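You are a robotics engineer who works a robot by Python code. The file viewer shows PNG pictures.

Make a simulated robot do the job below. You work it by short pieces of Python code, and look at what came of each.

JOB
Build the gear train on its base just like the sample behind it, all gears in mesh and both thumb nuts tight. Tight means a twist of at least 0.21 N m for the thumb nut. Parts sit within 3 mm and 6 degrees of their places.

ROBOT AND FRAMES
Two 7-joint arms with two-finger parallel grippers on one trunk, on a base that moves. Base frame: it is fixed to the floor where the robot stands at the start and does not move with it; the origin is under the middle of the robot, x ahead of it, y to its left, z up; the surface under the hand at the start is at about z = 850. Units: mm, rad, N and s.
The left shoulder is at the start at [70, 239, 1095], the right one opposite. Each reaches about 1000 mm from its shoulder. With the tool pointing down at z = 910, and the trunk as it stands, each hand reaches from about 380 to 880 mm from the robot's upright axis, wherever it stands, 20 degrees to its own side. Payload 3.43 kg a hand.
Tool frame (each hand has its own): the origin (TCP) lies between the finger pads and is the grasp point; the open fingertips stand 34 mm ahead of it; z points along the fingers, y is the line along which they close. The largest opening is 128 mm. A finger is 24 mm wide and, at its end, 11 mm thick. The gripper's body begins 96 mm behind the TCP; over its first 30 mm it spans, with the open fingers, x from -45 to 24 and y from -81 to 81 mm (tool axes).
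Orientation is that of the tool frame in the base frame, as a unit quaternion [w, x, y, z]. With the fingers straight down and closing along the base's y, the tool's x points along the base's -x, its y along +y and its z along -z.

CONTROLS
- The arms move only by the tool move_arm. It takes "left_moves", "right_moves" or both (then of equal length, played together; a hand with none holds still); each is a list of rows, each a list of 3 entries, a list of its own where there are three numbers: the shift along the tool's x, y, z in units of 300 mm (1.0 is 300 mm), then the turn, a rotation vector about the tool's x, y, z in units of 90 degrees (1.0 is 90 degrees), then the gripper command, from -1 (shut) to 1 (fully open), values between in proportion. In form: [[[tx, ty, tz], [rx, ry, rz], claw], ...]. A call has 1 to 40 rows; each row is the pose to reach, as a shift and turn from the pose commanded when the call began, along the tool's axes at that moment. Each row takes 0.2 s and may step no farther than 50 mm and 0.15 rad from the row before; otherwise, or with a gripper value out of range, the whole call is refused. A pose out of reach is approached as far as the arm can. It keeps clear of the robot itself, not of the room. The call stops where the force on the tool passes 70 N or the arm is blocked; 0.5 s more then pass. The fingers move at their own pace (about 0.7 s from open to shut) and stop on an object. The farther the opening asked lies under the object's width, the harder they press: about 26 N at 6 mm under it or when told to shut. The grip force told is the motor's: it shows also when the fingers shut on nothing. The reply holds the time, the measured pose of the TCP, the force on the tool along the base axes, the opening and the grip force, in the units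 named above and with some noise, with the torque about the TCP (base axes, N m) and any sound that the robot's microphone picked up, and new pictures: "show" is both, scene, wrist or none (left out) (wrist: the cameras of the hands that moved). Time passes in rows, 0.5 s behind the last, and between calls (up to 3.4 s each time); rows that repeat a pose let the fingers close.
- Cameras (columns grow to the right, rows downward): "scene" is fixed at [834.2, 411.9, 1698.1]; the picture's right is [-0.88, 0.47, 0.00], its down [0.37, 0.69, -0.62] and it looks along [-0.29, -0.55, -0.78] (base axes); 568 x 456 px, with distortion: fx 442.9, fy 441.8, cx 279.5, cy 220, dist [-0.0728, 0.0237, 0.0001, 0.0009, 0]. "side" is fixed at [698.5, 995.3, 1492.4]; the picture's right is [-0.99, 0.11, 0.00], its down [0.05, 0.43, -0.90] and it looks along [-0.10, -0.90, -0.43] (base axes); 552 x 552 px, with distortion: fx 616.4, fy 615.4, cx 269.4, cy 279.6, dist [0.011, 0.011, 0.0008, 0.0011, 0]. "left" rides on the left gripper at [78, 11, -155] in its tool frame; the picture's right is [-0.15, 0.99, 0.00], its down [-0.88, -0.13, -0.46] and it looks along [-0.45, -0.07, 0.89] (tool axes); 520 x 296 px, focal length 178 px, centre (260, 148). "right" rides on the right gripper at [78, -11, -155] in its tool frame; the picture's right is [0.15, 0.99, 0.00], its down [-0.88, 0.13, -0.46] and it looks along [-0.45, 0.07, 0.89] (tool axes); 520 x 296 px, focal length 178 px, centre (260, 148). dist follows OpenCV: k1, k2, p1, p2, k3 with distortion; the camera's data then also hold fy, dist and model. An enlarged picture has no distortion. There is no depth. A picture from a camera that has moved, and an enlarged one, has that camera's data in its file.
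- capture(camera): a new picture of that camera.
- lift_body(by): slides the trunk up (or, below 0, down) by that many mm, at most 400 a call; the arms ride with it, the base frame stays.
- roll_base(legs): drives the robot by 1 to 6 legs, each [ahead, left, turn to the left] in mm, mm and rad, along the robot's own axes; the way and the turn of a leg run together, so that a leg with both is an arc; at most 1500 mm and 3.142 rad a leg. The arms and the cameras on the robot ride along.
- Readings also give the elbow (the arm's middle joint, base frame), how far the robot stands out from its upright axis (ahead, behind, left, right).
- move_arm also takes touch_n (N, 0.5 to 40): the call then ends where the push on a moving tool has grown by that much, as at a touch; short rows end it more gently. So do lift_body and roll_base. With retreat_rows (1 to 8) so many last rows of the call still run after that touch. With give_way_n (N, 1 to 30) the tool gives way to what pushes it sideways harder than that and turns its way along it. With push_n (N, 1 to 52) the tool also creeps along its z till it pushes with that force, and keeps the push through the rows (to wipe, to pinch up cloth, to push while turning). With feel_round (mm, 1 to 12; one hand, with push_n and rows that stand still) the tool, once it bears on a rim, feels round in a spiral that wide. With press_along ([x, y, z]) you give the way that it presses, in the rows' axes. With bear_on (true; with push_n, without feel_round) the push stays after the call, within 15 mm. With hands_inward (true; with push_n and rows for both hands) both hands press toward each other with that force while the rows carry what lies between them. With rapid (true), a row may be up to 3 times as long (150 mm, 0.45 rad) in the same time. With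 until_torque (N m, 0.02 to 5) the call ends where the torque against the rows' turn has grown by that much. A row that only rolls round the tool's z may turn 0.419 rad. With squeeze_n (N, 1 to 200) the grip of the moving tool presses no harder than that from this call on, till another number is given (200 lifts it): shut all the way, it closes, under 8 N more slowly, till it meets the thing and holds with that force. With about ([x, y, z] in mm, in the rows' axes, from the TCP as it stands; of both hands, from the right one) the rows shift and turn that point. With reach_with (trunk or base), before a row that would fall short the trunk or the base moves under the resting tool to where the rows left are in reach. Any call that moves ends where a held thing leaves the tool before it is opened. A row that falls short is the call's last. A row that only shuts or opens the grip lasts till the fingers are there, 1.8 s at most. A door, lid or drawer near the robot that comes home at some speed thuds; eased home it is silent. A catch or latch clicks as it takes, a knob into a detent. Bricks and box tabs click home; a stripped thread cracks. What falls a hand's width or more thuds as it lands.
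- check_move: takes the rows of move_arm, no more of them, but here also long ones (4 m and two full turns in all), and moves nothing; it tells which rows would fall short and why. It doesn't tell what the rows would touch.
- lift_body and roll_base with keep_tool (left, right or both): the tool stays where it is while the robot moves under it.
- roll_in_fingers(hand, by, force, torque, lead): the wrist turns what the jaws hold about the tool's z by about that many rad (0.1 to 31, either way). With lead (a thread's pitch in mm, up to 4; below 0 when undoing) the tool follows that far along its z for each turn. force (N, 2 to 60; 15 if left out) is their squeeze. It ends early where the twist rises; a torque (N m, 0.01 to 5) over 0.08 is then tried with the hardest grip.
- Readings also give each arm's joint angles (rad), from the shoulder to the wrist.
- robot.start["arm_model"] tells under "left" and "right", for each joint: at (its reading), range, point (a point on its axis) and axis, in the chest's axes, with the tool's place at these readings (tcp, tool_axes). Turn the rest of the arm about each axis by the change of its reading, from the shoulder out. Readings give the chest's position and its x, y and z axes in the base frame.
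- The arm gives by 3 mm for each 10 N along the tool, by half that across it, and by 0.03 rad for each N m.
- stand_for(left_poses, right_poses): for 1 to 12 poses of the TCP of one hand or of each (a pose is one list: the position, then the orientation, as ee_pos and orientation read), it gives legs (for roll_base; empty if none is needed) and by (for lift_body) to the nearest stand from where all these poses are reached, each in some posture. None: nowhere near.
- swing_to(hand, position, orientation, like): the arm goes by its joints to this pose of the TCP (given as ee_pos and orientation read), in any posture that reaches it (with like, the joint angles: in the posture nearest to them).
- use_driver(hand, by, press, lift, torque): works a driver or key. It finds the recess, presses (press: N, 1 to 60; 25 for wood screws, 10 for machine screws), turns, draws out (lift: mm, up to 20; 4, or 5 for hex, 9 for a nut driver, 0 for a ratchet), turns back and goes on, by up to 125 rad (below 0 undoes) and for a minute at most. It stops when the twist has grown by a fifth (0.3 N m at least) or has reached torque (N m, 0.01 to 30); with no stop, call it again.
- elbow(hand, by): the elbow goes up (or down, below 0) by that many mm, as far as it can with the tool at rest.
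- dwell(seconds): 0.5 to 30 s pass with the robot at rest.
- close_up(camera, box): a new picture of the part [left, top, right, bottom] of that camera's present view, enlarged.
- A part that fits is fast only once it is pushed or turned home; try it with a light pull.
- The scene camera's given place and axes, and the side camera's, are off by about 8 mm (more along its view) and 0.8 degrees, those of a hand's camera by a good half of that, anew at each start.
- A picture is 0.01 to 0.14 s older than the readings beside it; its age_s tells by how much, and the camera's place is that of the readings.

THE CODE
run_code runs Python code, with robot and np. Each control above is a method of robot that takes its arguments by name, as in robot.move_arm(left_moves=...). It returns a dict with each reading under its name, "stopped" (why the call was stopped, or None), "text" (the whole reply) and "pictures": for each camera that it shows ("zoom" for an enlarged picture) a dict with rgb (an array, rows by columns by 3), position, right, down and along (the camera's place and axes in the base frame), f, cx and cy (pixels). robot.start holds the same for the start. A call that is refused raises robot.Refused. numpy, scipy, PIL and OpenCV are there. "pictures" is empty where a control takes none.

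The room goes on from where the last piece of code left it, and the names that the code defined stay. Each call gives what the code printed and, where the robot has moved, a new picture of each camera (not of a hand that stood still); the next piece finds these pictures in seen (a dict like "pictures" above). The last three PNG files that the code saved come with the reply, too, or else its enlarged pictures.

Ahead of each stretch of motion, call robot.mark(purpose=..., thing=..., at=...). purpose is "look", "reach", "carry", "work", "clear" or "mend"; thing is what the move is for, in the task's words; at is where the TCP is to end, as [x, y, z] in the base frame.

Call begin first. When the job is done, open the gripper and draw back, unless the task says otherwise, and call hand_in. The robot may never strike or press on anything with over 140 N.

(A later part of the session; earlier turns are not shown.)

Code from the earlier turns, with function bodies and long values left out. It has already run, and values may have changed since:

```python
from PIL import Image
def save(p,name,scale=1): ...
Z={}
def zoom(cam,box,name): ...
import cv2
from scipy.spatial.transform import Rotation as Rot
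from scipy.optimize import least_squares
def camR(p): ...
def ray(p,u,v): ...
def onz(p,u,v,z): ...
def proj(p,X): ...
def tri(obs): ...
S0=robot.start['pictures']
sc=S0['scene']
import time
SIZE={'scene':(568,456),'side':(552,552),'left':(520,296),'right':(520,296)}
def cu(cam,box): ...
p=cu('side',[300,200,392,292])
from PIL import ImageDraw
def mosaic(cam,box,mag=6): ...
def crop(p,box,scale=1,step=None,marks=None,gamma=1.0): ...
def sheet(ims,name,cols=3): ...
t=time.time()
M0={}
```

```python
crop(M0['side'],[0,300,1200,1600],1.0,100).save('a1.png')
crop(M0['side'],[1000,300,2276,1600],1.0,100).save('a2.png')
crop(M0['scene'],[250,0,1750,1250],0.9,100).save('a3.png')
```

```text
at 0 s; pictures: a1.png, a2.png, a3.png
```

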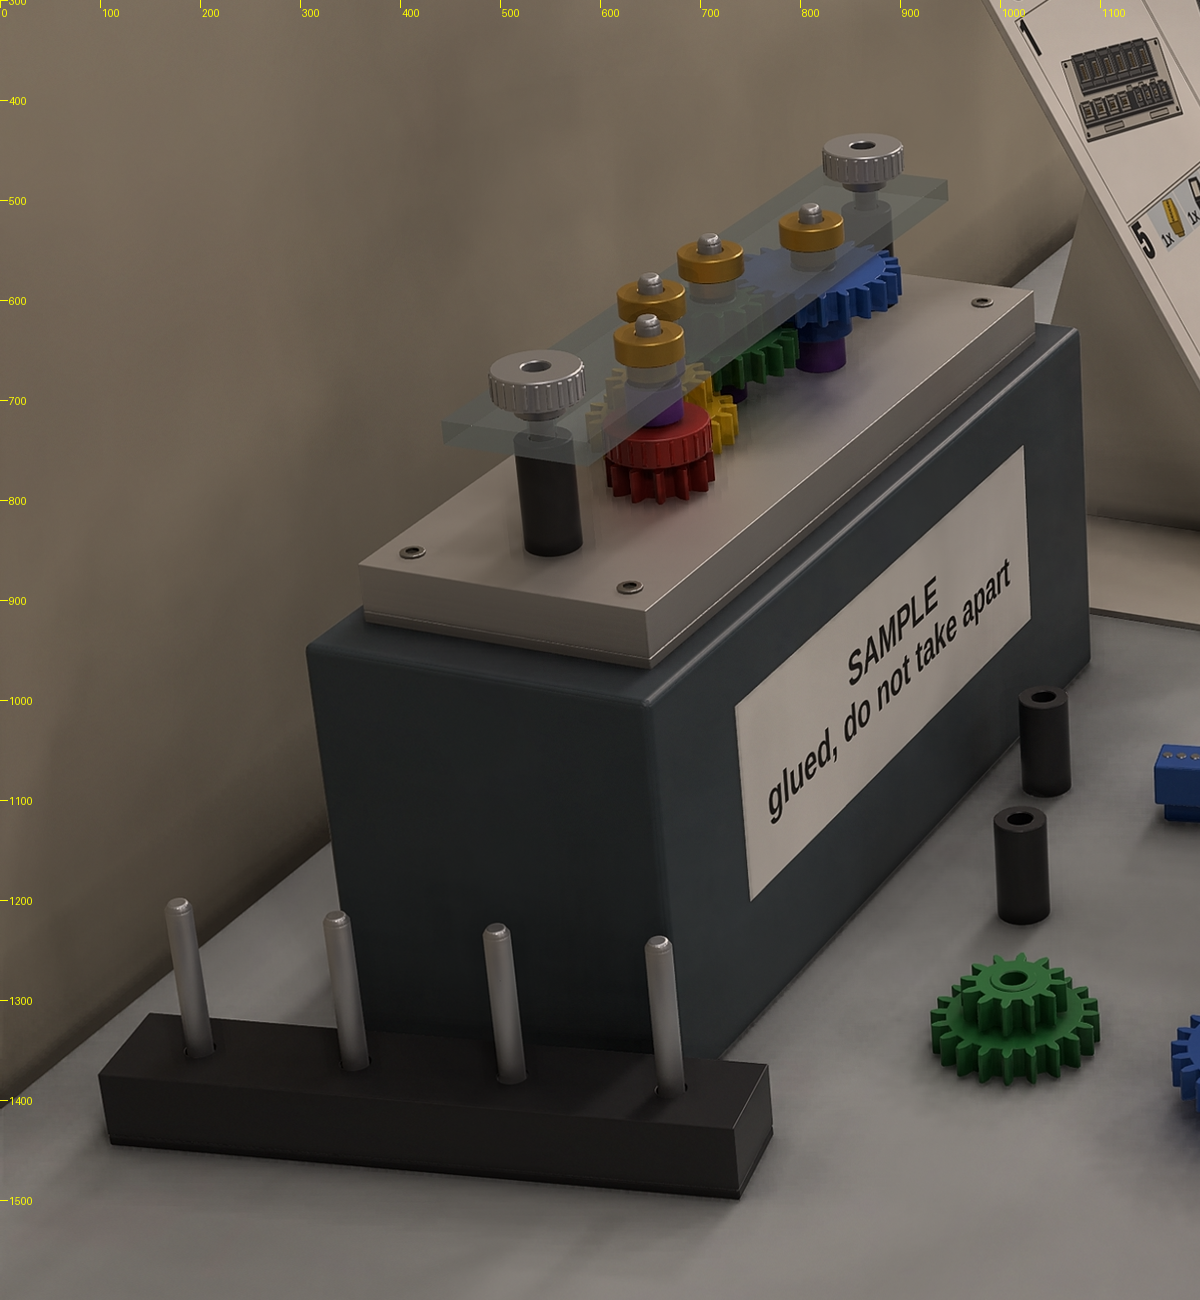

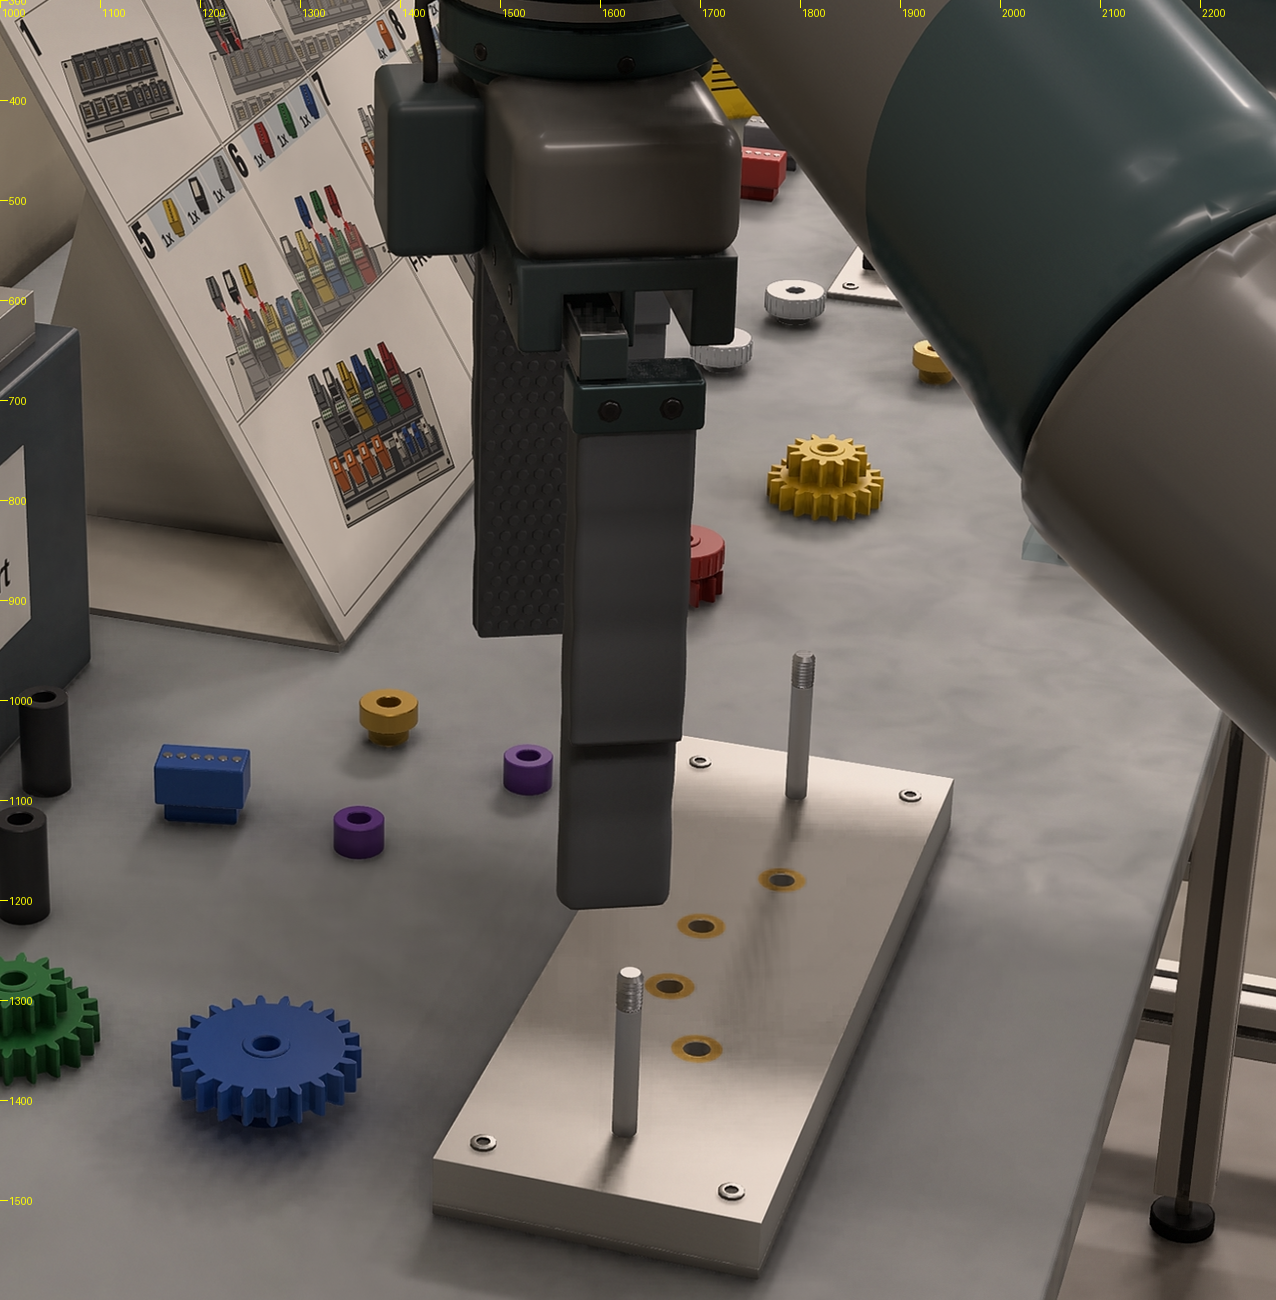

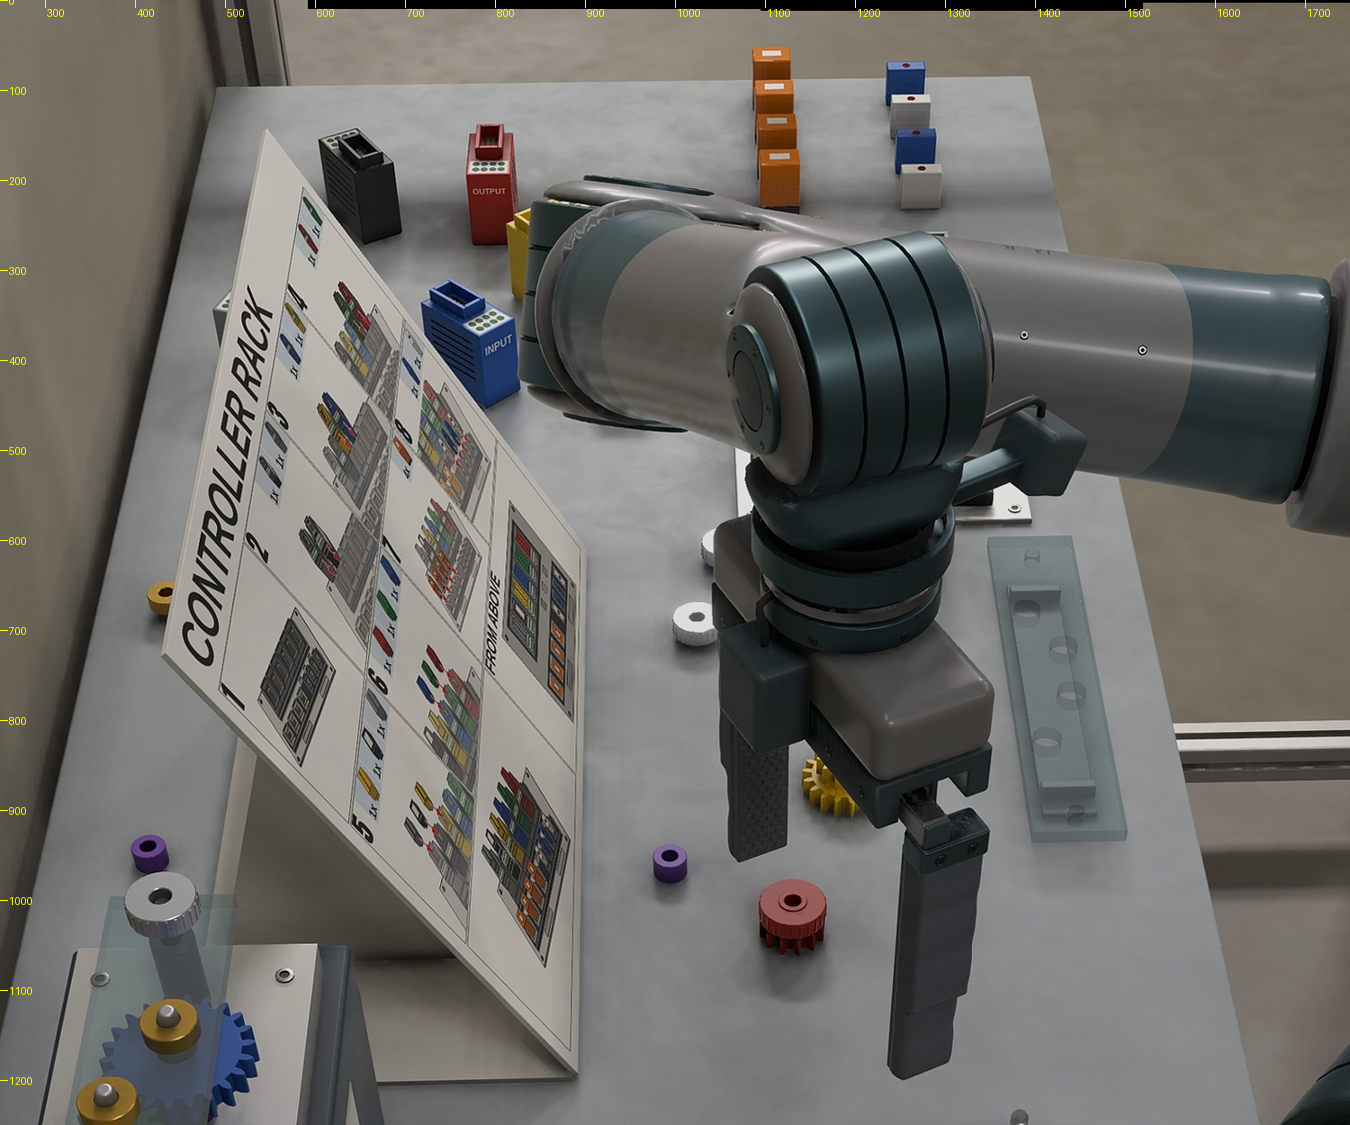

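```python
OBS=[]  # (camname, picture, name, u, v, sigma)
def addobs(cam,p,d,off=(0,0),s=1,sig=1.0):
    for n,(x,y) in d.items(): OBS.append([cam,p,n,off[0]+(x+0.5)/s,off[1]+(y+0.5)/s,sig])
addobs('scene',M0['scene'],dict(scrA=(1021,321),scrB=(1166,318),scrC=(1066,769),scrD=(1236,765),h1=(1126,432),h2=(1098,497),h3=(1107,567),h4=(1152,626),post1=(1106,272),post2=(1160,666),cA=(996,296),cB=(1185,292),cC=(1040,796),cD=(1266,789),pu1=(899,335),pu2=(820,437),bu1=(785,308),sl1=(573,406),sl2=(624,551),green=(689,707),blue=(888,720),red=(904,80),pu3=(795,41),s1=(503,860),s2=(377,886),s3=(250,912),s4=(121,939),SB=(453,146),SC=(195,629),SD=(391,624),Ss1=(349,178),Ss2=(294,249),Ss3=(279,323),Ss4=(311,390),Sn1=(342,77),Sn2=(267,498)),(0,900),0.8)
addobs('scene',M0['scene'],dict(nut1=(697,617)),(250,0),0.9)
addobs('side',M0['side'],dict(scrA=(1700,1062),scrB=(1910,1095),scrC=(1483,1442),scrD=(1731,1491),h1=(1782,1180),h2=(1701,1226),h3=(1669,1286),h4=(1696,1349),post1=(1804,954),post2=(1630,1272),cB=(1953,1079),cC=(1433,1459),cD=(1761,1523),pu1=(1528,1055),pu2=(1358,1118),bu1=(1388,1002),sl1=(1043,997),sl2=(1020,1119),green=(1013,1278),blue=(1266,1344),s1=(658,1241),s2=(497,1228),s3=(336,1216),s4=(178,1203),SB=(982,602),SC=(412,852),SD=(629,887),Ss1=(811,507),Ss2=(710,538),Ss3=(650,577),Ss4=(647,618),Sn1=(862,446),Sn2=(535,667)))
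addobs('left',M0['left'],dict(scrA=(295,285),scrB=(265,100),scrC=(834,443),scrD=(857,292),h1=(450,228),h2=(539,295),h3=(626,322),h4=(698,306),post1=(181,201),post2=(761,377),cA=(258,297),cB=(213,53),cC=(853,470),cD=(886,273),pu1=(332,411),pu2=(469,520),bu1=(309,508),sl1=(444,715),sl2=(593,712),blue=(767,565),s1=(850,871),SB=(111,912),Ss1=(163,1099)),(0,0),0.7)
addobs('right',M0['right'],dict(scrA=(774,349),scrB=(892,174),scrC=(1183,648),scrD=(1312,530),h1=(979,352),h2=(1015,439),h3=(1078,488),h4=(1158,496),post1=(882,293),post2=(1298,620),cA=(721,346),cB=(872,112),cC=(1180,674),cD=(1348,523),pu1=(691,467),pu2=(752,607),bu1=(594,551),sl1=(615,793),sl2=(776,827),green=(914,833),red=(318,199),pu3=(166,271)),(0,0),0.7)
OBS=[o for o in OBS if o[2]!='nut1']
CAMS=['scene','side','left','right']
CE={c:np.zeros(6) for c in CAMS}   # error in camera axes: shift(3), rotvec(3)
def orthoR(p):
    U,_,Vt=np.linalg.svd(camR(p)); return U@Vt
def corr(cam,p,e=None,pe=None):
    e=CE[cam] if e is None else e
    R=orthoR(p); q=dict(p); pos=np.array(p['position'],float)+R.T@e[:3]
    R2=Rot.from_rotvec(e[3:]).as_matrix().T@R
    if pe is not None:
        pos=pos+pe[:3]; R2=R2@Rot.from_rotvec(pe[3:]).as_matrix().T
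    q['position']=pos; q['right'],q['down'],q['along']=R2; return q
PT={}
def ba(extra=None,verbose=True,pose_sig=(0.3,0.0012)):
    global PT,PE
    names=sorted({o[2] for o in OBS}); names=[n for n in names if sum(o[2]==n for o in OBS)>=2]
    obs=[o for o in OBS if o[2] in names]
    pics=[];
    for o in obs:
        if not any(o[1] is q for c,q in pics): pics.append((o[0],o[1]))
    hp=[i for i,(c,q) in enumerate(pics) if c in('left','right')]
    X0=[PT[n] if n in PT else tri([(corr(o[0],o[1]),o[3],o[4]) for o in obs if o[2]==n])[0] for n in names]
    x0=np.concatenate([np.concatenate([CE[c] for c in CAMS]),np.zeros(6*len(hp)),np.ravel(X0)])
    grp=[[o for o in obs if o[1] is q] for c,q in pics]
    idx=[[names.index(o[2]) for o in g] for g in grp]; uv=[np.array([o[3:5] for o in g]) for g in grp]; sg=[np.array([o[5] for o in g])[:,None] for g in grp]
    n0=24+6*len(hp)
    def f(x):
        E={c:x[6*i:6*i+6] for i,c in enumerate(CAMS)}; X=x[n0:].reshape(-1,3); r=[]
        for i,(c,q) in enumerate(pics):
            pe=x[24+6*hp.index(i):30+6*hp.index(i)] if i in hp else None
            r.append(((proj(corr(c,q,E[c],pe),X[idx[i]])-uv[i])/sg[i]).ravel())
        for c in CAMS:
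            k=1 if c in('scene','side') else 0.55
            r.append(E[c][:3]/(np.array([5,5,8])*k)); r.append(E[c][3:]/(0.009*k))
        for j in range(len(hp)):
            r.append(x[24+6*j:27+6*j]/pose_sig[0]); r.append(x[27+6*j:30+6*j]/pose_sig[1])
        if extra: r.append(np.array(extra(dict(zip(names,X)),E)))
        return np.concatenate(r)
    s=least_squares(f,x0,x_scale='jac',loss='soft_l1',f_scale=2)
    x=s.x
    for i,c in enumerate(CAMS): CE[c]=x[6*i:6*i+6]
    PT.update(dict(zip(names,x[n0:].reshape(-1,3))))
    cov=np.linalg.inv(s.jac.T@s.jac); sdv=np.sqrt(np.diag(cov))
    PE={id(pics[i][1]):x[24+6*j:30+6*j] for j,i in enumerate(hp)}
    if verbose:
        for i,c in enumerate(CAMS): print(c,CE[c][:3],np.degrees(CE[c][3:]),'sd',sdv[6*i:6*i+3],np.degrees(sdv[6*i+3:6*i+6]))
        k=0
        for i,g in enumerate(grp):
            r=s.fun[k:k+2*len(g)].reshape(-1,2)*sg[i]; k+=2*len(g)
            print(pics[i][0],'rms',round(float(np.sqrt((r**2).mean())),2),[(o[2],np.round(a,1).tolist()) for o,a in zip(g,r) if np.abs(a).max()>2.2*o[5]], PE.get(id(pics[i][1])))
    return dict(zip(names,sdv[n0:].reshape(-1,3)))
def ex0(P,E):
    r=[]
    for grp_ in (['scrA','scrB','scrC','scrD'],['h1','h2','h3','h4','cA','cB','cC','cD'],['SB','SC','SD'],['pu1','pu2','pu3'],['sl1','sl2']):
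        z=np.array([P[n][2] for n in grp_]); r+=list((z-z.mean())/0.25)
    return r
sdv=ba(ex0)
for n in PT: print(n,PT[n].round(1),sdv[n].round(1))
```

```text
scene [ 1.633 -4.309 -9.981] [ 0.089 -0.395 -0.465] sd [2.619 2.56  4.293] [0.097 0.145 0.154]
side [-1.337  1.554  2.565] [0.031 0.3   0.068] sd [2.922 2.703 5.702] [0.079 0.146 0.133]
left [-0.799 -0.17  -0.107] [-0.152 -0.09   0.011] sd [2.013 1.817 2.612] [0.14  0.14  0.149]
right [0.851 0.107 3.008] [ 0.307 -0.006  0.011] sd [2.398 2.112 2.7  ] [0.161 0.134 0.15 ]
scene rms 0.48 [] None
side rms 0.31 [] None
left rms 0.34 [] [-0.003 -0.009 -0.    -0.    -0.    -0.   ]
right rms 0.42 [] [ 0.006  0.011 -0.011 -0.     0.    -0.   ]
SB [ 698.5 -264.3 1014.6] [2.6 2.9 2.9]
SC [ 876.8  -66.9 1014.6] [3.  2.4 2.9]
SD [ 808.7  -34.1 1014.5] [2.7 2.2 2.9]
Sn1 [ 738.3 -268.6 1073.5] [2.7 3.1 2.9]
Sn2 [ 834.   -68.5 1073.3] [2.8 2.4 2.8]
Ss1 [ 754.8 -211.2 1071.7] [2.7 2.7 2.8]
Ss2 [ 787.4 -183.8 1071.4] [2.8 2.7 2.9]
Ss3 [ 804.8 -149.  1071.3] [2.8 2.6 2.9]
Ss4 [ 803.6 -110.9 1071.6] [2.8 2.5 2.8]
blue [622.6  27.3 878. ] [2.3 2.  3.2]
bu1 [ 556.3 -214.7  869.8] [2.4 2.7 3.3]
cA [ 455.2 -168.4  874. ] [2.3 2.5 3.2]
cB [ 366.3 -125.3  874. ] [2.4 2.4 3.2]
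cC [578.7  89.1 874. ] [2.2 2.  3.2]
cD [489.4 131.9 874.1] [2.1 2.  3.2]
green [699.  -19.8 878.1] [2.5 2.1 3.3]
h1 [441.6 -61.2 874.2] [2.3 2.1 3.2]
h2 [474.3 -34.4 874.2] [2.2 2.1 3.2]
h3 [491.7   1.5 874.1] [2.2 2.  3.2]
h4 [490.   38.9 874.2] [2.2 2.  3.2]
post1 [ 424.2 -118.5  929.2] [2.3 2.3 3. ]
post2 [520.2  82.  929.4] [2.1 1.9 3. ]
pu1 [ 510.1 -174.   866.1] [2.3 2.5 3.3]
pu2 [ 576.3 -134.2  866.2] [2.3 2.4 3.3]
pu3 [ 460.4 -398.   866.1] [2.7 3.5 3.3]
red [ 424.8 -328.4  878.3] [2.6 3.2 3.5]
s1 [802.3  36.8 932. ] [2.7 2.1 3.1]
s2 [850.4  24.1 932.2] [2.9 2.2 3.2]
s3 [898.5  11.4 932.1] [3.1 2.3 3.2]
s4 [946.4  -0.7 932.7] [3.3 2.4 3.2]
scrA [ 452.9 -146.4  874.9] [2.3 2.4 3.2]
scrB [ 384.7 -113.5  874.9] [2.4 2.3 3.2]
scrC [563.   83.5 874.9] [2.2 2.  3.2]
scrD [495.1 116.4 874.9] [2.1 1.9 3.2]
sl1 [ 683.5 -191.   890.9] [2.6 2.6 3.2]
sl2 [ 694.3 -101.7  890.8] [2.5 2.3 3.2]
at 0 s; pictures: none, as the robot has not moved
```

```python
cs=corr('scene',M0['scene']); cd=corr('side',M0['side']); cl=corr('left',M0['left']); cr=corr('right',M0['right'])
O=(PT['post1']+PT['post2'])/2; wv=(PT['post2']-PT['post1'])[:2]; wv/=np.linalg.norm(wv); uv_=np.array([wv[1],-wv[0]])
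print('O',O,'u',uv_,np.degrees(np.arctan2(uv_[1],uv_[0])))
def T(X): X=np.array(X); return np.array([(X[:2]-O[:2])@uv_,(X[:2]-O[:2])@wv,X[2]]).round(1)
def s3(x,y): return (250+x/0.9,y/0.9)
def s1(x,y): return (x/0.8,900+y/0.8)
ZT=854
for n,(px,z) in dict(tabfarL=(s3(217,87),ZT),tabfarR=(s3(1030,77),ZT),tabR2=(s3(1258,1124),ZT),tabL2=(s1(10,1040),ZT),tabL3=(s3(0,910),ZT),posterfootN=(s3(578,1078),ZT),posterfootF=(s3(586,543),ZT),posterbackfoot=(s3(213,880),ZT),pu4=(s3(149,846),866.1),bu3=(s3(165,593),869.8),nut1=(s3(697,617),870.5),boxfoot1=(s1(226,877),ZT),boxfoot2=(s1(499,872),ZT),boxfoot3=(s1(547,300),ZT),term=(s1(700,421),878)).items():
    X=onz(cs,*px,z); print(n,X.round(1),T(X))
for n,(px,z) in dict(nut1=((1722,640),870.5),nut2=((1795,591),870.5),bu2=((1941,649),869.8),yellow=((1827,749),878.1),posterfootN=((1340,952),ZT)).items():
    X=onz(cd,*px,z); print(n,X.round(1),T(X))
print('tabcorner',T(onz(cl,1449/0.7,276/0.7,ZT)),T(onz(cl,735/0.7,0,ZT)))
X,r=tri([(cs,*s3(163,655)),(corr('side',S0['side']),201,172)]); print('poster top near',X,T(X),r)
X,r=tri([(cs,*s3(266,129)),(corr('side',S0['side']),264,134)]); print('poster top far',X,T(X),r)
X,r=tri([(cs,*s1(446,719)),(cd,648,1006)]); print('box top near',X,T(X),r)
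X,r=tri([(cs,*s1(143,727)),(cd,308,951)]); print('box top near back',X,T(X),r)
X,r=tri([(cs,*s1(512,122)),(cd,1077,629)]); print('box top far',X,T(X),r)
X,r=tri([(cs,*s1(581,940)),(cd,735,1429)]); print('rack top',X,T(X),r)
X,r=tri([(cs,*s1(588,963)),(cd,739,1498)]); print('rack bottom',X,T(X),r)
X,r=tri([(cs,*s1(1041,813)),(cd,1433,1517)]); print('base bottom',X,T(X),r)
for n in PT: print(n,T(PT[n]))
print('robot',T([0,0,0]))
```

```text
O [472.241 -18.292 929.339] u [ 0.902 -0.432] -25.58483588550004
tabfarL [  389.  -1322.6   854. ] [  488.2 -1212.4   854. ]
tabfarR [ -165.7 -1052.5   854. ] [ -128.7 -1208.3   854. ]
tabR2 [ 285.7 -112.5  854. ] [-127.6 -165.6  854. ]
tabL2 [1010.3  -21.2  854. ] [486.6 229.8 854. ]
tabL3 [ 782.6 -534.1  854. ] [ 502.7 -331.3  854. ]
posterfootN [ 564.  -289.9  854. ] [ 200.1 -205.4  854. ]
posterfootF [ 379.6 -678.8  854. ] [ 201.7 -635.8  854. ]
posterbackfoot [ 676.7 -504.4  854. ] [ 394.3 -350.2  854. ]
pu4 [ 700.3 -531.3  866.1] [ 427.2 -364.2  866.1]
bu3 [ 625.2 -727.8  869.8] [ 444.4 -573.9  869.8]
nut1 [ 361.1 -564.9  870.5] [ 135.8 -541.   870.5]
boxfoot1 [909.7 -50.  854. ] [408.3 160.4 854. ]
boxfoot2 [802.6   2.9 854. ] [288.8 161.8 854. ]
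boxfoot3 [ 662.1 -291.1  854. ] [ 289. -164.  854.]
term [ 628.5 -163.2  878. ] [203.5 -63.2 878. ]
nut1 [ 361.9 -560.1  870.5] [ 134.4 -536.3  870.5]
nut2 [ 314.9 -618.9  870.5] [ 117.4 -609.6  870.5]
bu2 [ 264.3 -539.8  869.8] [  37.6 -560.2  869.8]
yellow [ 346.8 -412.2  878.1] [  57.  -409.4  878.1]
posterfootN [ 566.5 -290.6  854. ] [ 202.6 -204.9  854. ]
tabcorner [-128.3  404.7  854. ] [-134.    57.4  854. ]
poster top near [ 699.934 -349.39  1120.301] [ 348.4 -200.3 1120.3] [1.0, 1.0]
poster top far [ 518.972 -730.589 1118.992] [ 349.8 -622.3 1119. ] [0.4, 0.4]
box top near [803.041   0.864 991.674] [290.1 160.1 991.7] [0.2, 0.2]
box top near back [908.58  -50.305 990.622] [407.4 159.6 990.6] [0.1, 0.1]
box top far [ 663.979 -286.494  994.496] [ 288.8 -159.1  994.5] [0.3, 0.3]
rack top [783.537  59.046 879.648] [247.4 204.2 879.6] [0.6, 0.6]
rack bottom [783.702  59.649 855.73 ] [247.3 204.8 855.7] [0.2, 0.2]
base bottom [577.735  87.942 852.978] [ 49.3 141.4 853. ] [0.8, 0.8]
SB [ 310.3 -124.2 1014.6]
SC [ 385.9  130.9 1014.6]
SD [ 310.3  131.  1014.5]
Sn1 [ 348.1 -110.9 1073.5]
Sn2 [ 348.   111.  1073.3]
Ss1 [ 338.2  -52.  1071.7]
Ss2 [ 355.8  -13.2 1071.4]
Ss3 [ 356.4   25.7 1071.3]
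Ss4 [ 338.9   59.6 1071.6]
blue [115.9 106.  878. ]
bu1 [ 160.6 -140.8  869.8]
cA [  49.4 -142.7  874. ]
cB [ -49.4 -142.3  874. ]
cC [ 49.6 142.8 874. ]
cD [-49.4 142.9 874.1]
green [205.1  96.5 878.1]
h1 [ -9.1 -52.  874.2]
h2 [  8.8 -13.6 874.2]
h3 [  9.   26.2 874.1]
h4 [ -8.7  59.2 874.2]
post1 [  -0.  -111.2  929.2]
post2 [  0.  111.2 929.4]
pu1 [ 101.4 -124.1  866.1]
pu2 [143.9 -59.6 866.2]
pu3 [ 153.3 -347.6  866.1]
red [  91.1 -300.2  878.3]
s1 [273.9 192.2 932. ]
s2 [322.7 201.6 932.2]
s3 [371.7 210.9 932.1]
s4 [420.1 220.6 932.7]
scrA [  37.9 -123.9  874.9]
scrB [ -37.9 -123.7  874.9]
scrC [ 37.9 131.  874.9]
scrD [-37.6 131.3 874.9]
sl1 [265.1 -64.6 890.9]
sl2 [236.3  20.7 890.8]
robot [-433.8 -187.4    0. ]
at 0 s; pictures: none, as the robot has not moved
```

```python
s0=corr('side',S0['side']); c0=corr('scene',S0['scene'])
print('leg foot',T(onz(s0,405,384,0)))
def B(u,w,z): 
    xy=O[:2]+u*uv_+w*wv; return np.array([xy[0],xy[1],z])
TH=np.arctan2(uv_[1],uv_[0])
def Rdown(yaw):  # yaw: direction (base frame) of tool -x
    c,s=np.cos(yaw),np.sin(yaw); return np.array([[-c,-s,0],[-s,c,0],[0,0,-1.]])
def quat(R):
    q=Rot.from_matrix(R).as_quat(); return [float(q[3]),float(q[0]),float(q[1]),float(q[2])]
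def Rq(q): return Rot.from_quat([q[1],q[2],q[3],q[0]]).as_matrix()
def pose(X,R): return [float(a) for a in X]+quat(R)
L=[pose(PT[n]+[0,0,dz],Rdown(TH)) for n in ('s1','s4') for dz in (15,70)]+[pose(PT[n]+[0,0,70],Rdown(TH)) for n in('h1','h4')]
print(robot.stand_for(left_poses=L))
Rr=[pose(B(427,-364,890),Rdown(TH)),pose(B(444,-574,890),Rdown(TH))]
print(robot.stand_for(right_poses=Rr))
zoom('side',[250,330,552,552],'a1'); zoom('scene',[340,230,568,440],'a2'); zoom('side',[0,330,330,552],'a3')
```

```text
leg foot [  -68.3 -1186.3     0. ]
{'stopped': None, 'text': 'legs: [[225.0, 75.0, 0.0], [0.0, 0.0, -0.524]]\nby: 300.0', 'legs': [[225.0, 75.0, 0.0], [0.0, 0.0, -0.524]], 'by': 300.0, 'pictures': {}}
{'stopped': None, 'text': 'legs: [[75.0, -150.0, 0.0]]\nby: 0.0', 'legs': [[75.0, -150.0, 0.0]], 'by': 0.0, 'pictures': {}}
a1 (552, 552, 3) 1131.1 35.7 34.5
a2 (453, 568, 3) 914.6 -74.5 -20.8
a3 (552, 552, 3) 1032.4 450.5 79.7
at 0 s; pictures: scene, side, a1.png, a2.png, a3.png
```

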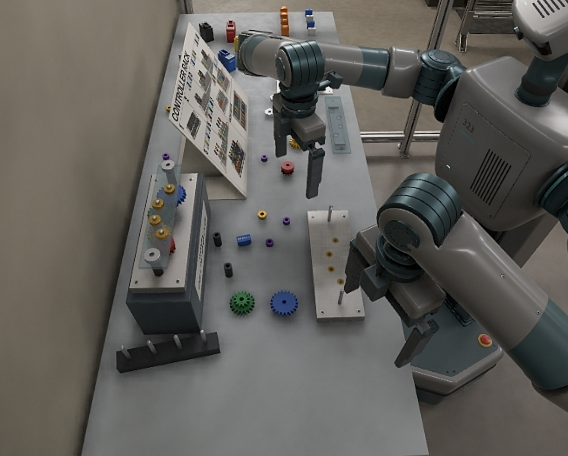

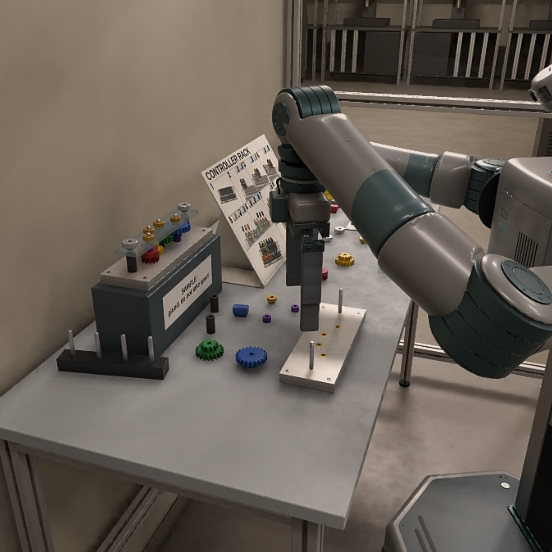

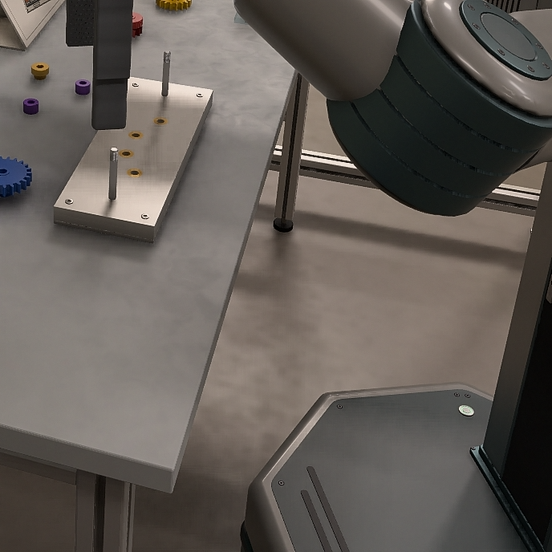

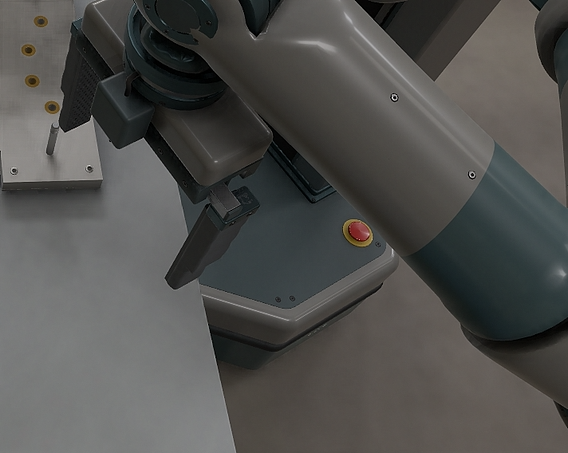

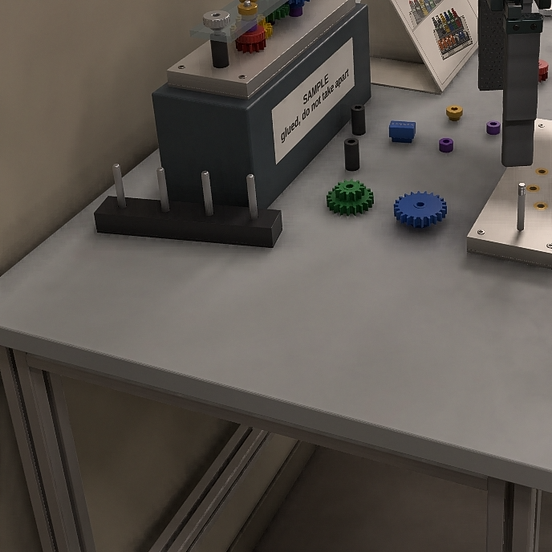

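```python
for px in [(1265,657),(1410,705),(1265,672),(1410,722)]:
    print('wall/floor',T(onz(cl,px[0]/0.7,px[1]/0.7,0)),T(onz(cl,px[0]/0.7,px[1]/0.7,80)))
a3=corr('side',Z['a3'])
for px in [(250,552),(320,455),(215,552),(300,445)]: print(T(onz(a3,*px,0)),T(onz(a3,*px,80)))
def toolpose(r,h): return np.array(r[h+'_ee_pos'],float),Rq(r[h+'_orientation'])
def drawbox(d,p,P,R,lo,hi,off,s,col):
    c=np.array([[x,y,z] for x in(lo[0],hi[0]) for y in (lo[1],hi[1]) for z in (lo[2],hi[2])],float)
    uv=(proj(p,c@R.T+P)-off)*s
    for i in range(8):
        for j in range(i):
            if bin(i^j).count('1')==1: d.line([tuple(uv[i]),tuple(uv[j])],fill=col)
P,R=toolpose(robot.start,'right'); im=crop(M0['scene'],[950,200,1550,1250],1.0); d=ImageDraw.Draw(im)
drawbox(d,cs,P,R,(-12,64,-20),(12,75,34),(950,200),1,(255,0,0));drawbox(d,cs,P,R,(-12,-75,-20),(12,-64,34),(950,200),1,(255,0,0));drawbox(d,cs,P,R,(-24,-60,-160),(24,60,-96),(950,200),1,(0,255,0))
P,R=toolpose(robot.start,'left'); im2=crop(M0['side'],[1300,170,1900,1220],1.0); d=ImageDraw.Draw(im2)
drawbox(d,cd,P,R,(-12,64,-20),(12,75,34),(1300,170),1,(255,0,0));drawbox(d,cd,P,R,(-12,-75,-20),(12,-64,34),(1300,170),1,(255,0,0));drawbox(d,cd,P,R,(-24,-60,-160),(24,60,-96),(1300,170),1,(0,255,0))
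sheet([im,im2],'a1.png',2)
ims=[]
for h,c in(('left',cl),('right',cr)):
    P,R=toolpose(robot.start,h); off=(1000,600) if h=='left' else (500,600)
    im=crop(M0[h],[off[0],600,off[0]+1100,1100],1.0); d=ImageDraw.Draw(im)
    drawbox(d,c,P,R,(-12,64,-20),(12,75,34),off,1,(255,0,0));drawbox(d,c,P,R,(-12,-75,-20),(12,-64,34),off,1,(255,0,0)); ims.append(im)
sheet(ims,'a2.png',1)
```

```text
wall/floor [503.1 765.2   0. ] [465.3 731.3  80. ]
wall/floor [ 519.8 1088.2    0. ] [ 480.9 1033.9   80. ]
wall/floor [534.6 778.6   0. ] [494.8 743.9  80. ]
wall/floor [ 557.  1108.1    0. ] [ 515.8 1052.5   80. ]
[500.7 -59.9   0. ] [461.4  -2.4  80. ]
[ 482.9 -298.5    0. ] [ 444.6 -228.2   80. ]
[557.3 -40.2   0. ] [515.   16.2  80. ]
[ 530.4 -309.     0. ] [ 489.5 -238.1   80. ]
at 0 s; pictures: a1.png, a2.png
```

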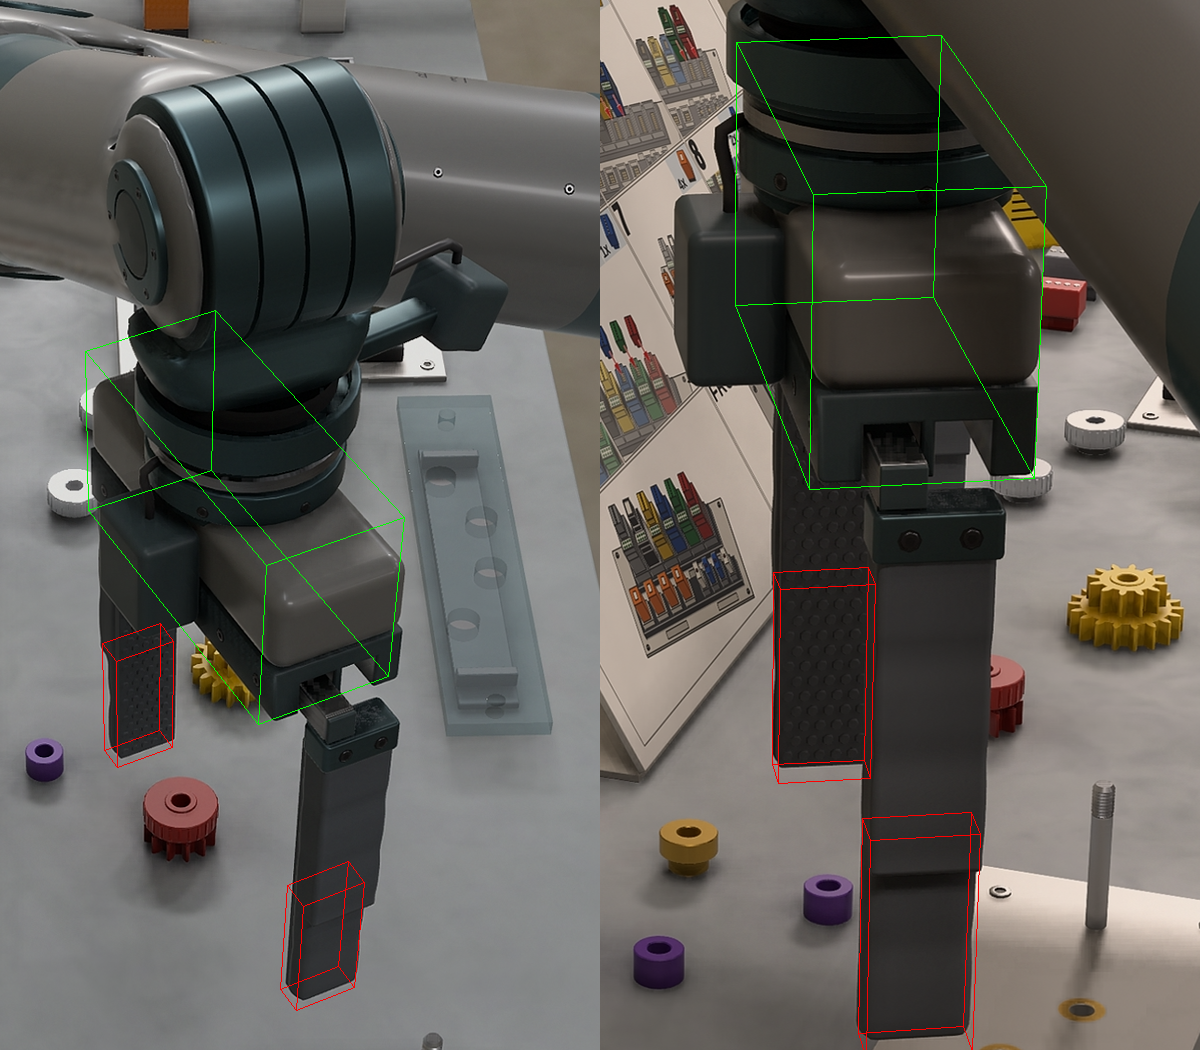

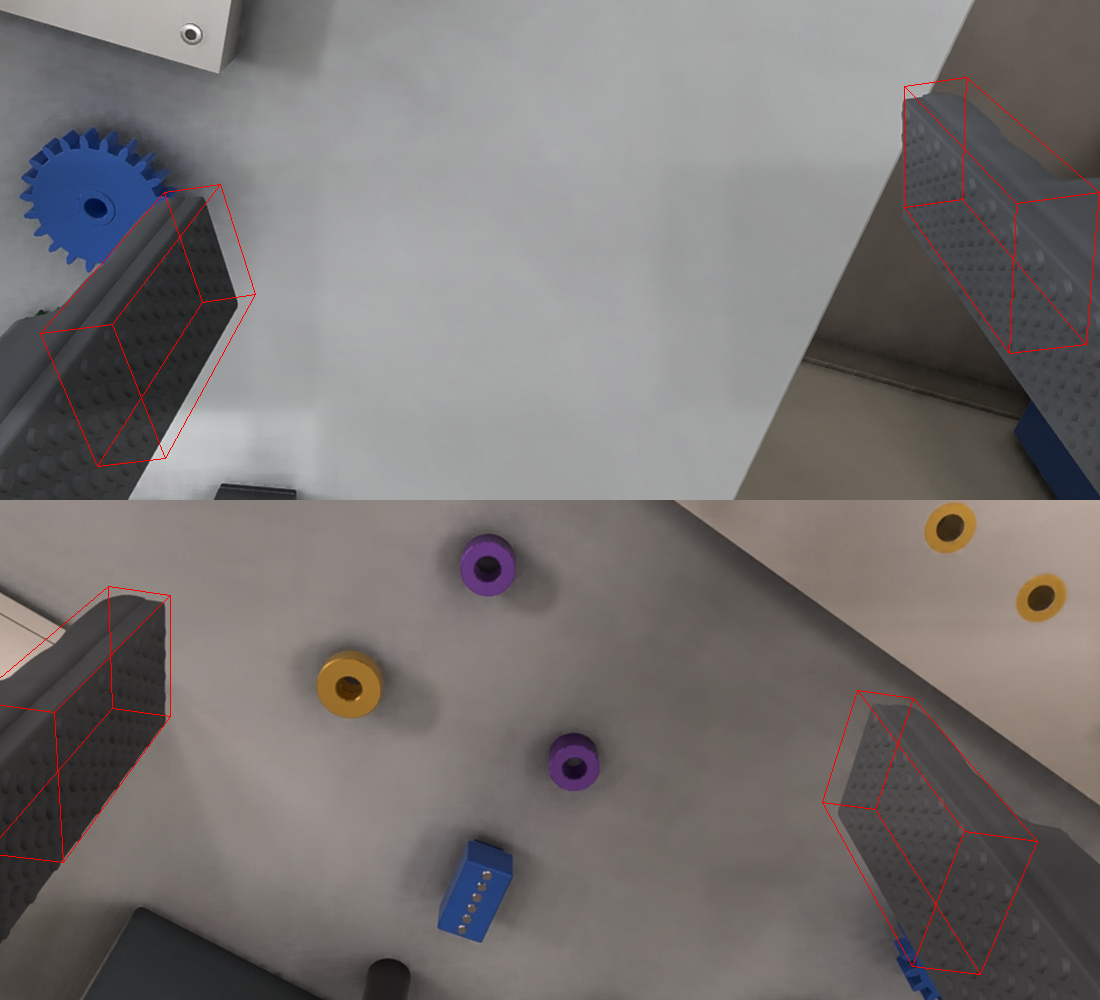

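```python
AM=robot.start['arm_model']
def fk(h,q,allpts=False):
    m=AM[h]; R=np.eye(3); t=np.zeros(3); pts=[]; axs=[]
    for i in range(7):
        p=np.array(m['point'][i]); a=np.array(m['axis'][i]); a=a/np.linalg.norm(a)
        pts.append(R@p+t); axs.append(R@a)
        Ri=Rot.from_rotvec(a*(q[i]-m['at'][i])).as_matrix()
        t=R@(p-Ri@p)+t; R=R@Ri
    P=R@np.array(m['tcp'])+t; Rt=R@np.array(m['tool_axes']).T
    return (P,Rt,np.array(pts),np.array(axs)) if allpts else (P,Rt)
def ik(h,P,R,q0,welb=None):
    rg=np.array(AM[h]['range']); q0=np.clip(q0,rg[:,0]+0.021,rg[:,1]-0.021)
    def f(q):
        p,r,pts,_=fk(h,q,True)
        e=[(p-P)/1.0,Rot.from_matrix(r@R.T).as_rotvec()*300,(q-q0)*0.3]
        if welb is not None: e.append([(pts[3][2]-welb)*0.02])
        return np.concatenate(e)
    s=least_squares(f,q0,bounds=(rg[:,0]+0.02,rg[:,1]-0.02)); return s.x,np.linalg.norm(s.fun[:6])
def Rz(a): return Rot.from_rotvec([0,0,a]).as_matrix()
def reachtest(h,stand,X,yaw,welb=None):  # stand=(u,w,heading rel. to table, chest z)
    C=B(stand[0],stand[1],stand[3]); Rc=Rz(TH+stand[2]); C=C+Rc@[6,0,0]
    q,e=ik(h,Rc.T@(X-C),Rc.T@Rdown(TH+yaw),np.array(AM[h]['at']),welb)
    pts=fk(h,q,True)[2]@Rc.T+C
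    return q,e,pts
for stand in [(-360,-20,0,1094),(-360,-20,0,1250),(-330,-40,0,1250),(-330,-40,0,1350)]:
    print(stand)
    for h,n,X,yaw in [('left','s4',B(420,221,945),0),('left','s4up',B(420,221,1010),0),('left','h1',B(-9,-52,1000),0),('left','post2',B(0,111,960),0),('right','h4',B(-9,59,930),0),('right','post1',B(0,-111,960),0),('right','post2',B(0,111,960),0),('right','plate',B(-65,-440,900),0),('right','nut2',B(117,-610,886),0),('right','pu4',B(427,-364,886),0)]:
        q,e,pts=reachtest(h,stand,X,yaw); print(' ',h,n,round(e,1),q.round(2),T(pts[3]))
```

```text
(-360, -20, 0, 1094)
  left s4 0.0 [ 1.64  0.41 -1.46  0.93 -1.6   1.73 -2.62] [ 115.8  359.8 1129.9]
  left s4up 0.0 [ 1.73  0.37 -1.45  0.85 -1.57  1.81 -2.65] [ 115.7  345.5 1166.7]
  left h1 0.0 [ 1.8   0.16 -1.35  2.2  -1.23  1.64 -1.07] [ 125.9  256.1 1201.2]
  left post2 0.0 [ 1.69  0.6  -1.32  2.47 -1.26  1.69 -1.24] [  78.5  436.3 1147. ]
  right h4 0.0 [ 1.53  0.01 -1.32  2.15 -1.47  1.8  -1.  ] [ 140.1 -233.9 1086.3]
  right post1 0.0 [ 1.57  0.45 -1.2   2.43 -1.28  1.81 -1.13] [ 110.5 -417.9 1106.8]
  right post2 0.0 [ 1.6  -0.09 -1.31  1.98 -1.43  1.79 -1.05] [ 134.5 -189.1 1117.3]
  right plate 21.6 [ 2.8   1.7  -2.55  2.49 -1.4   1.82 -2.25] [-275.9 -686.7 1049.6]
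  right nut2 0.0 [ 1.38  1.46 -1.29  1.78 -1.57  1.67 -2.83] [-211.9 -682.3 1089.2]
  right pu4 0.0 [ 1.54  0.52 -1.4   0.86 -1.69  1.68 -2.81] [  99.7 -443.4 1090.3]
(-360, -20, 0, 1250)
  left s4 0.0 [ 1.44  0.42 -1.51  0.95 -1.67  1.51 -2.61] [ 113.6  362.6 1203.4]
  left s4up 0.0 [ 1.53  0.43 -1.49  0.97 -1.64  1.6  -2.6 ] [ 114.8  366.5 1237.1]
  left h1 0.0 [ 1.39  0.15 -1.46  2.27 -1.65  1.74 -1.03] [ 134.2  249.3 1180.9]
  left post2 3.6 [ 1.29  0.61 -1.47  2.49 -1.75  1.71 -1.28] [  67.8  439.  1154.5]
  right h4 0.0 [ 1.2   0.05 -1.5   2.14 -1.86  1.81 -1.1 ] [ 112.4 -249.  1097. ]
  right post1 0.0 [ 1.19  0.48 -1.37  2.46 -1.77  1.84 -1.22] [  81.3 -428.3 1111.8]
  right post2 0.0 [ 1.28 -0.07 -1.49  2.01 -1.79  1.78 -1.11] [ 120.  -198.8 1132.8]
  right plate 6.7 [ 2.1   1.61 -2.55  2.49 -1.93  1.32 -2.21] [-274.1 -688.4 1227.9]
  right nut2 0.0 [ 1.16  1.42 -1.45  1.73 -1.68  1.3  -2.83] [-200.5 -678.7 1216.5]
  right pu4 0.0 [ 1.35  0.48 -1.44  0.77 -1.73  1.45 -2.85] [  97.9 -427.8 1167.9]
(-330, -40, 0, 1250)
  left s4 0.0 [ 1.43  0.52 -1.5   1.13 -1.68  1.52 -2.54] [ 125.2  385.7 1200.5]
  left s4up 0.0 [ 1.51  0.53 -1.47  1.15 -1.64  1.62 -2.53] [ 126.6  388.7 1233. ]
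  left h1 0.0 [ 1.38  0.15 -1.46  2.38 -1.64  1.76 -0.93] [ 163.1  232.8 1176. ]
  left post2 30.8 [ 2.17  0.24 -2.54  2.49 -1.72  0.63 -1.15] [ 103.2  282.3 1466.9]
  right h4 0.0 [ 1.18 -0.03 -1.53  2.15 -1.87  1.82 -1.01] [ 138.4 -236.3 1092.3]
  right post1 3.2 [ 1.55  0.38 -1.77  2.49 -1.73  1.46 -1.02] [ 150.5 -410.2 1239.1]
  right post2 0.0 [ 1.27 -0.14 -1.51  2.01 -1.79  1.79 -1.03] [ 143.8 -188.2 1131.1]
  right plate 33.4 [ 2.06  1.61 -2.55  2.49 -1.91  1.3  -2.22] [-246.5 -708.4 1226.5]
  right nut2 0.0 [ 1.16  1.48 -1.49  1.85 -1.7   1.27 -2.75] [-191.6 -703.2 1224.7]
  right pu4 0.0 [ 1.32  0.56 -1.43  1.01 -1.75  1.47 -2.7 ] [ 111.5 -479.1 1162.4]
(-330, -40, 0, 1350)
  left s4 0.0 [ 1.31  0.48 -1.54  1.03 -1.72  1.38 -2.58] [ 123.6  368.2 1250.8]
  left s4up 0.0 [ 1.39  0.51 -1.51  1.11 -1.7   1.47 -2.55] [ 124.5  381.4 1283.1]
  left h1 0.0 [ 1.13  0.19 -1.56  2.33 -1.94  1.81 -1.06] [ 127.3  250.1 1168.9]
  left post2 3.0 [ 1.1   0.68 -1.66  2.49 -2.08  1.63 -1.33] [  56.   443.9 1190.2]
  right h4 0.0 [ 1.02  0.02 -1.65  2.05 -2.1   1.75 -1.14] [ 105.4 -256.4 1123.7]
  right post1 0.0 [ 0.99  0.44 -1.53  2.41 -2.08  1.81 -1.25] [  78.3 -434.  1133.3]
  right post2 0.0 [ 1.09 -0.1  -1.63  1.94 -2.01  1.73 -1.13] [ 117.1 -203.8 1156.6]
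  right plate 0.0 [ 0.89  1.47 -1.74  2.45 -2.32  1.13 -1.97] [-203.1 -702.5 1298.7]
  right nut2 0.0 [ 1.01  1.38 -1.55  1.73 -1.78  1.06 -2.74] [-163.5 -694.4 1291.3]
  right pu4 0.0 [ 1.21  0.48 -1.47  0.83 -1.77  1.31 -2.78] [ 112.6 -447.8 1214.7]
at 0 s; pictures: none, as the robot has not moved
```

```python
LAST=dict(robot.start)
def upd(r,show=True):
    global LAST
    LAST=dict(LAST); LAST.update({k:v for k,v in r.items() if k!='pictures'}); return r
def brief(r,h=None):
    print('t',r.get('time'),'stopped:',r['stopped'])
    for hh in ([h] if h else ['left','right']):
        if hh+'_ee_pos' not in r: continue
        P,R=toolpose(r,hh); tilt=np.degrees(R[:2,2]); yaw=np.degrees(np.arctan2(-R[1,0],-R[0,0])-TH)
        print(' ',hh,P,'T',T(P),'yaw %.1f'%((yaw+180)%360-180),'tilt',tilt.round(2),'F',r[hh+'_contact_force'],'M',r[hh+'_moment'],'w',r[hh+'_gripper_width'],'g',r[hh+'_finger_force'],'\n    q',r[hh+'_joint angles'],'elb',T(r[hh+'_elbow']))
    known=('time','left_','right_','trunk travel','robot x','stands out','chest ')
    ex=[l for l in r['text'].split('\n') if not l.startswith(known)]
    if ex: print('  >>',ex)
def legto(u,w,hd):
    x,y,th=LAST['robot x, y, heading']; X=B(u,w,0); d=Rz(-th)@(X-[x,y,0]); a=(TH+hd-th+np.pi)%(2*np.pi)-np.pi
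    V=np.eye(2) if abs(a)<1e-4 else np.array([[np.sin(a),-(1-np.cos(a))],[1-np.cos(a),np.sin(a)]])/a
    v=np.linalg.solve(V,d[:2]); return [float(v[0]),float(v[1]),float(a)]
leg=legto(-392,0,0); print(leg)
robot.mark(purpose='reach',thing='shafts in the rack (square up to the table)',at=[float(a) for a in B(173,220,1107)])
r=upd(robot.roll_base(legs=[leg])); brief(r); print(r['robot x, y, heading'],T(r['robot x, y, heading']),r['stands out'])
```

```text
[83.37451885817767, 175.36166158152574, -0.4485396247843747]
t 2.3 stopped: None
  left [ 725.6   93.4 1107.6] T [ 180.3  210.2 1107.6] yaw -0.7 tilt [0. 0.] F [-0.3, 0.1, -0.5] M [0.01, -0.03, 0.0] w 128.2 g 0.1 
    q [1.822, 0.67, -1.239, 1.726, -1.276, 2.011, -1.986] elb [  26.8  472.6 1192.9]
  right [ 490.2 -222.3 1050.5] T [ 104.3 -176.2 1050.5] yaw -0.5 tilt [-0.22  0.05] F [0.2, 0.8, 0.3] M [-0.05, 0.0, -0.01] w 128.1 g 0.1 
    q [1.648, 0.616, -1.089, 2.019, -1.265, 2.011, -1.655] elb [  43.9 -471.9 1137. ]
[119.1, 151.0, -0.462] [-391.6    0.2   -0.5] [620.0, 299.0, 563.0, 545.0]
at 2 s; pictures: scene, right, left, side
```

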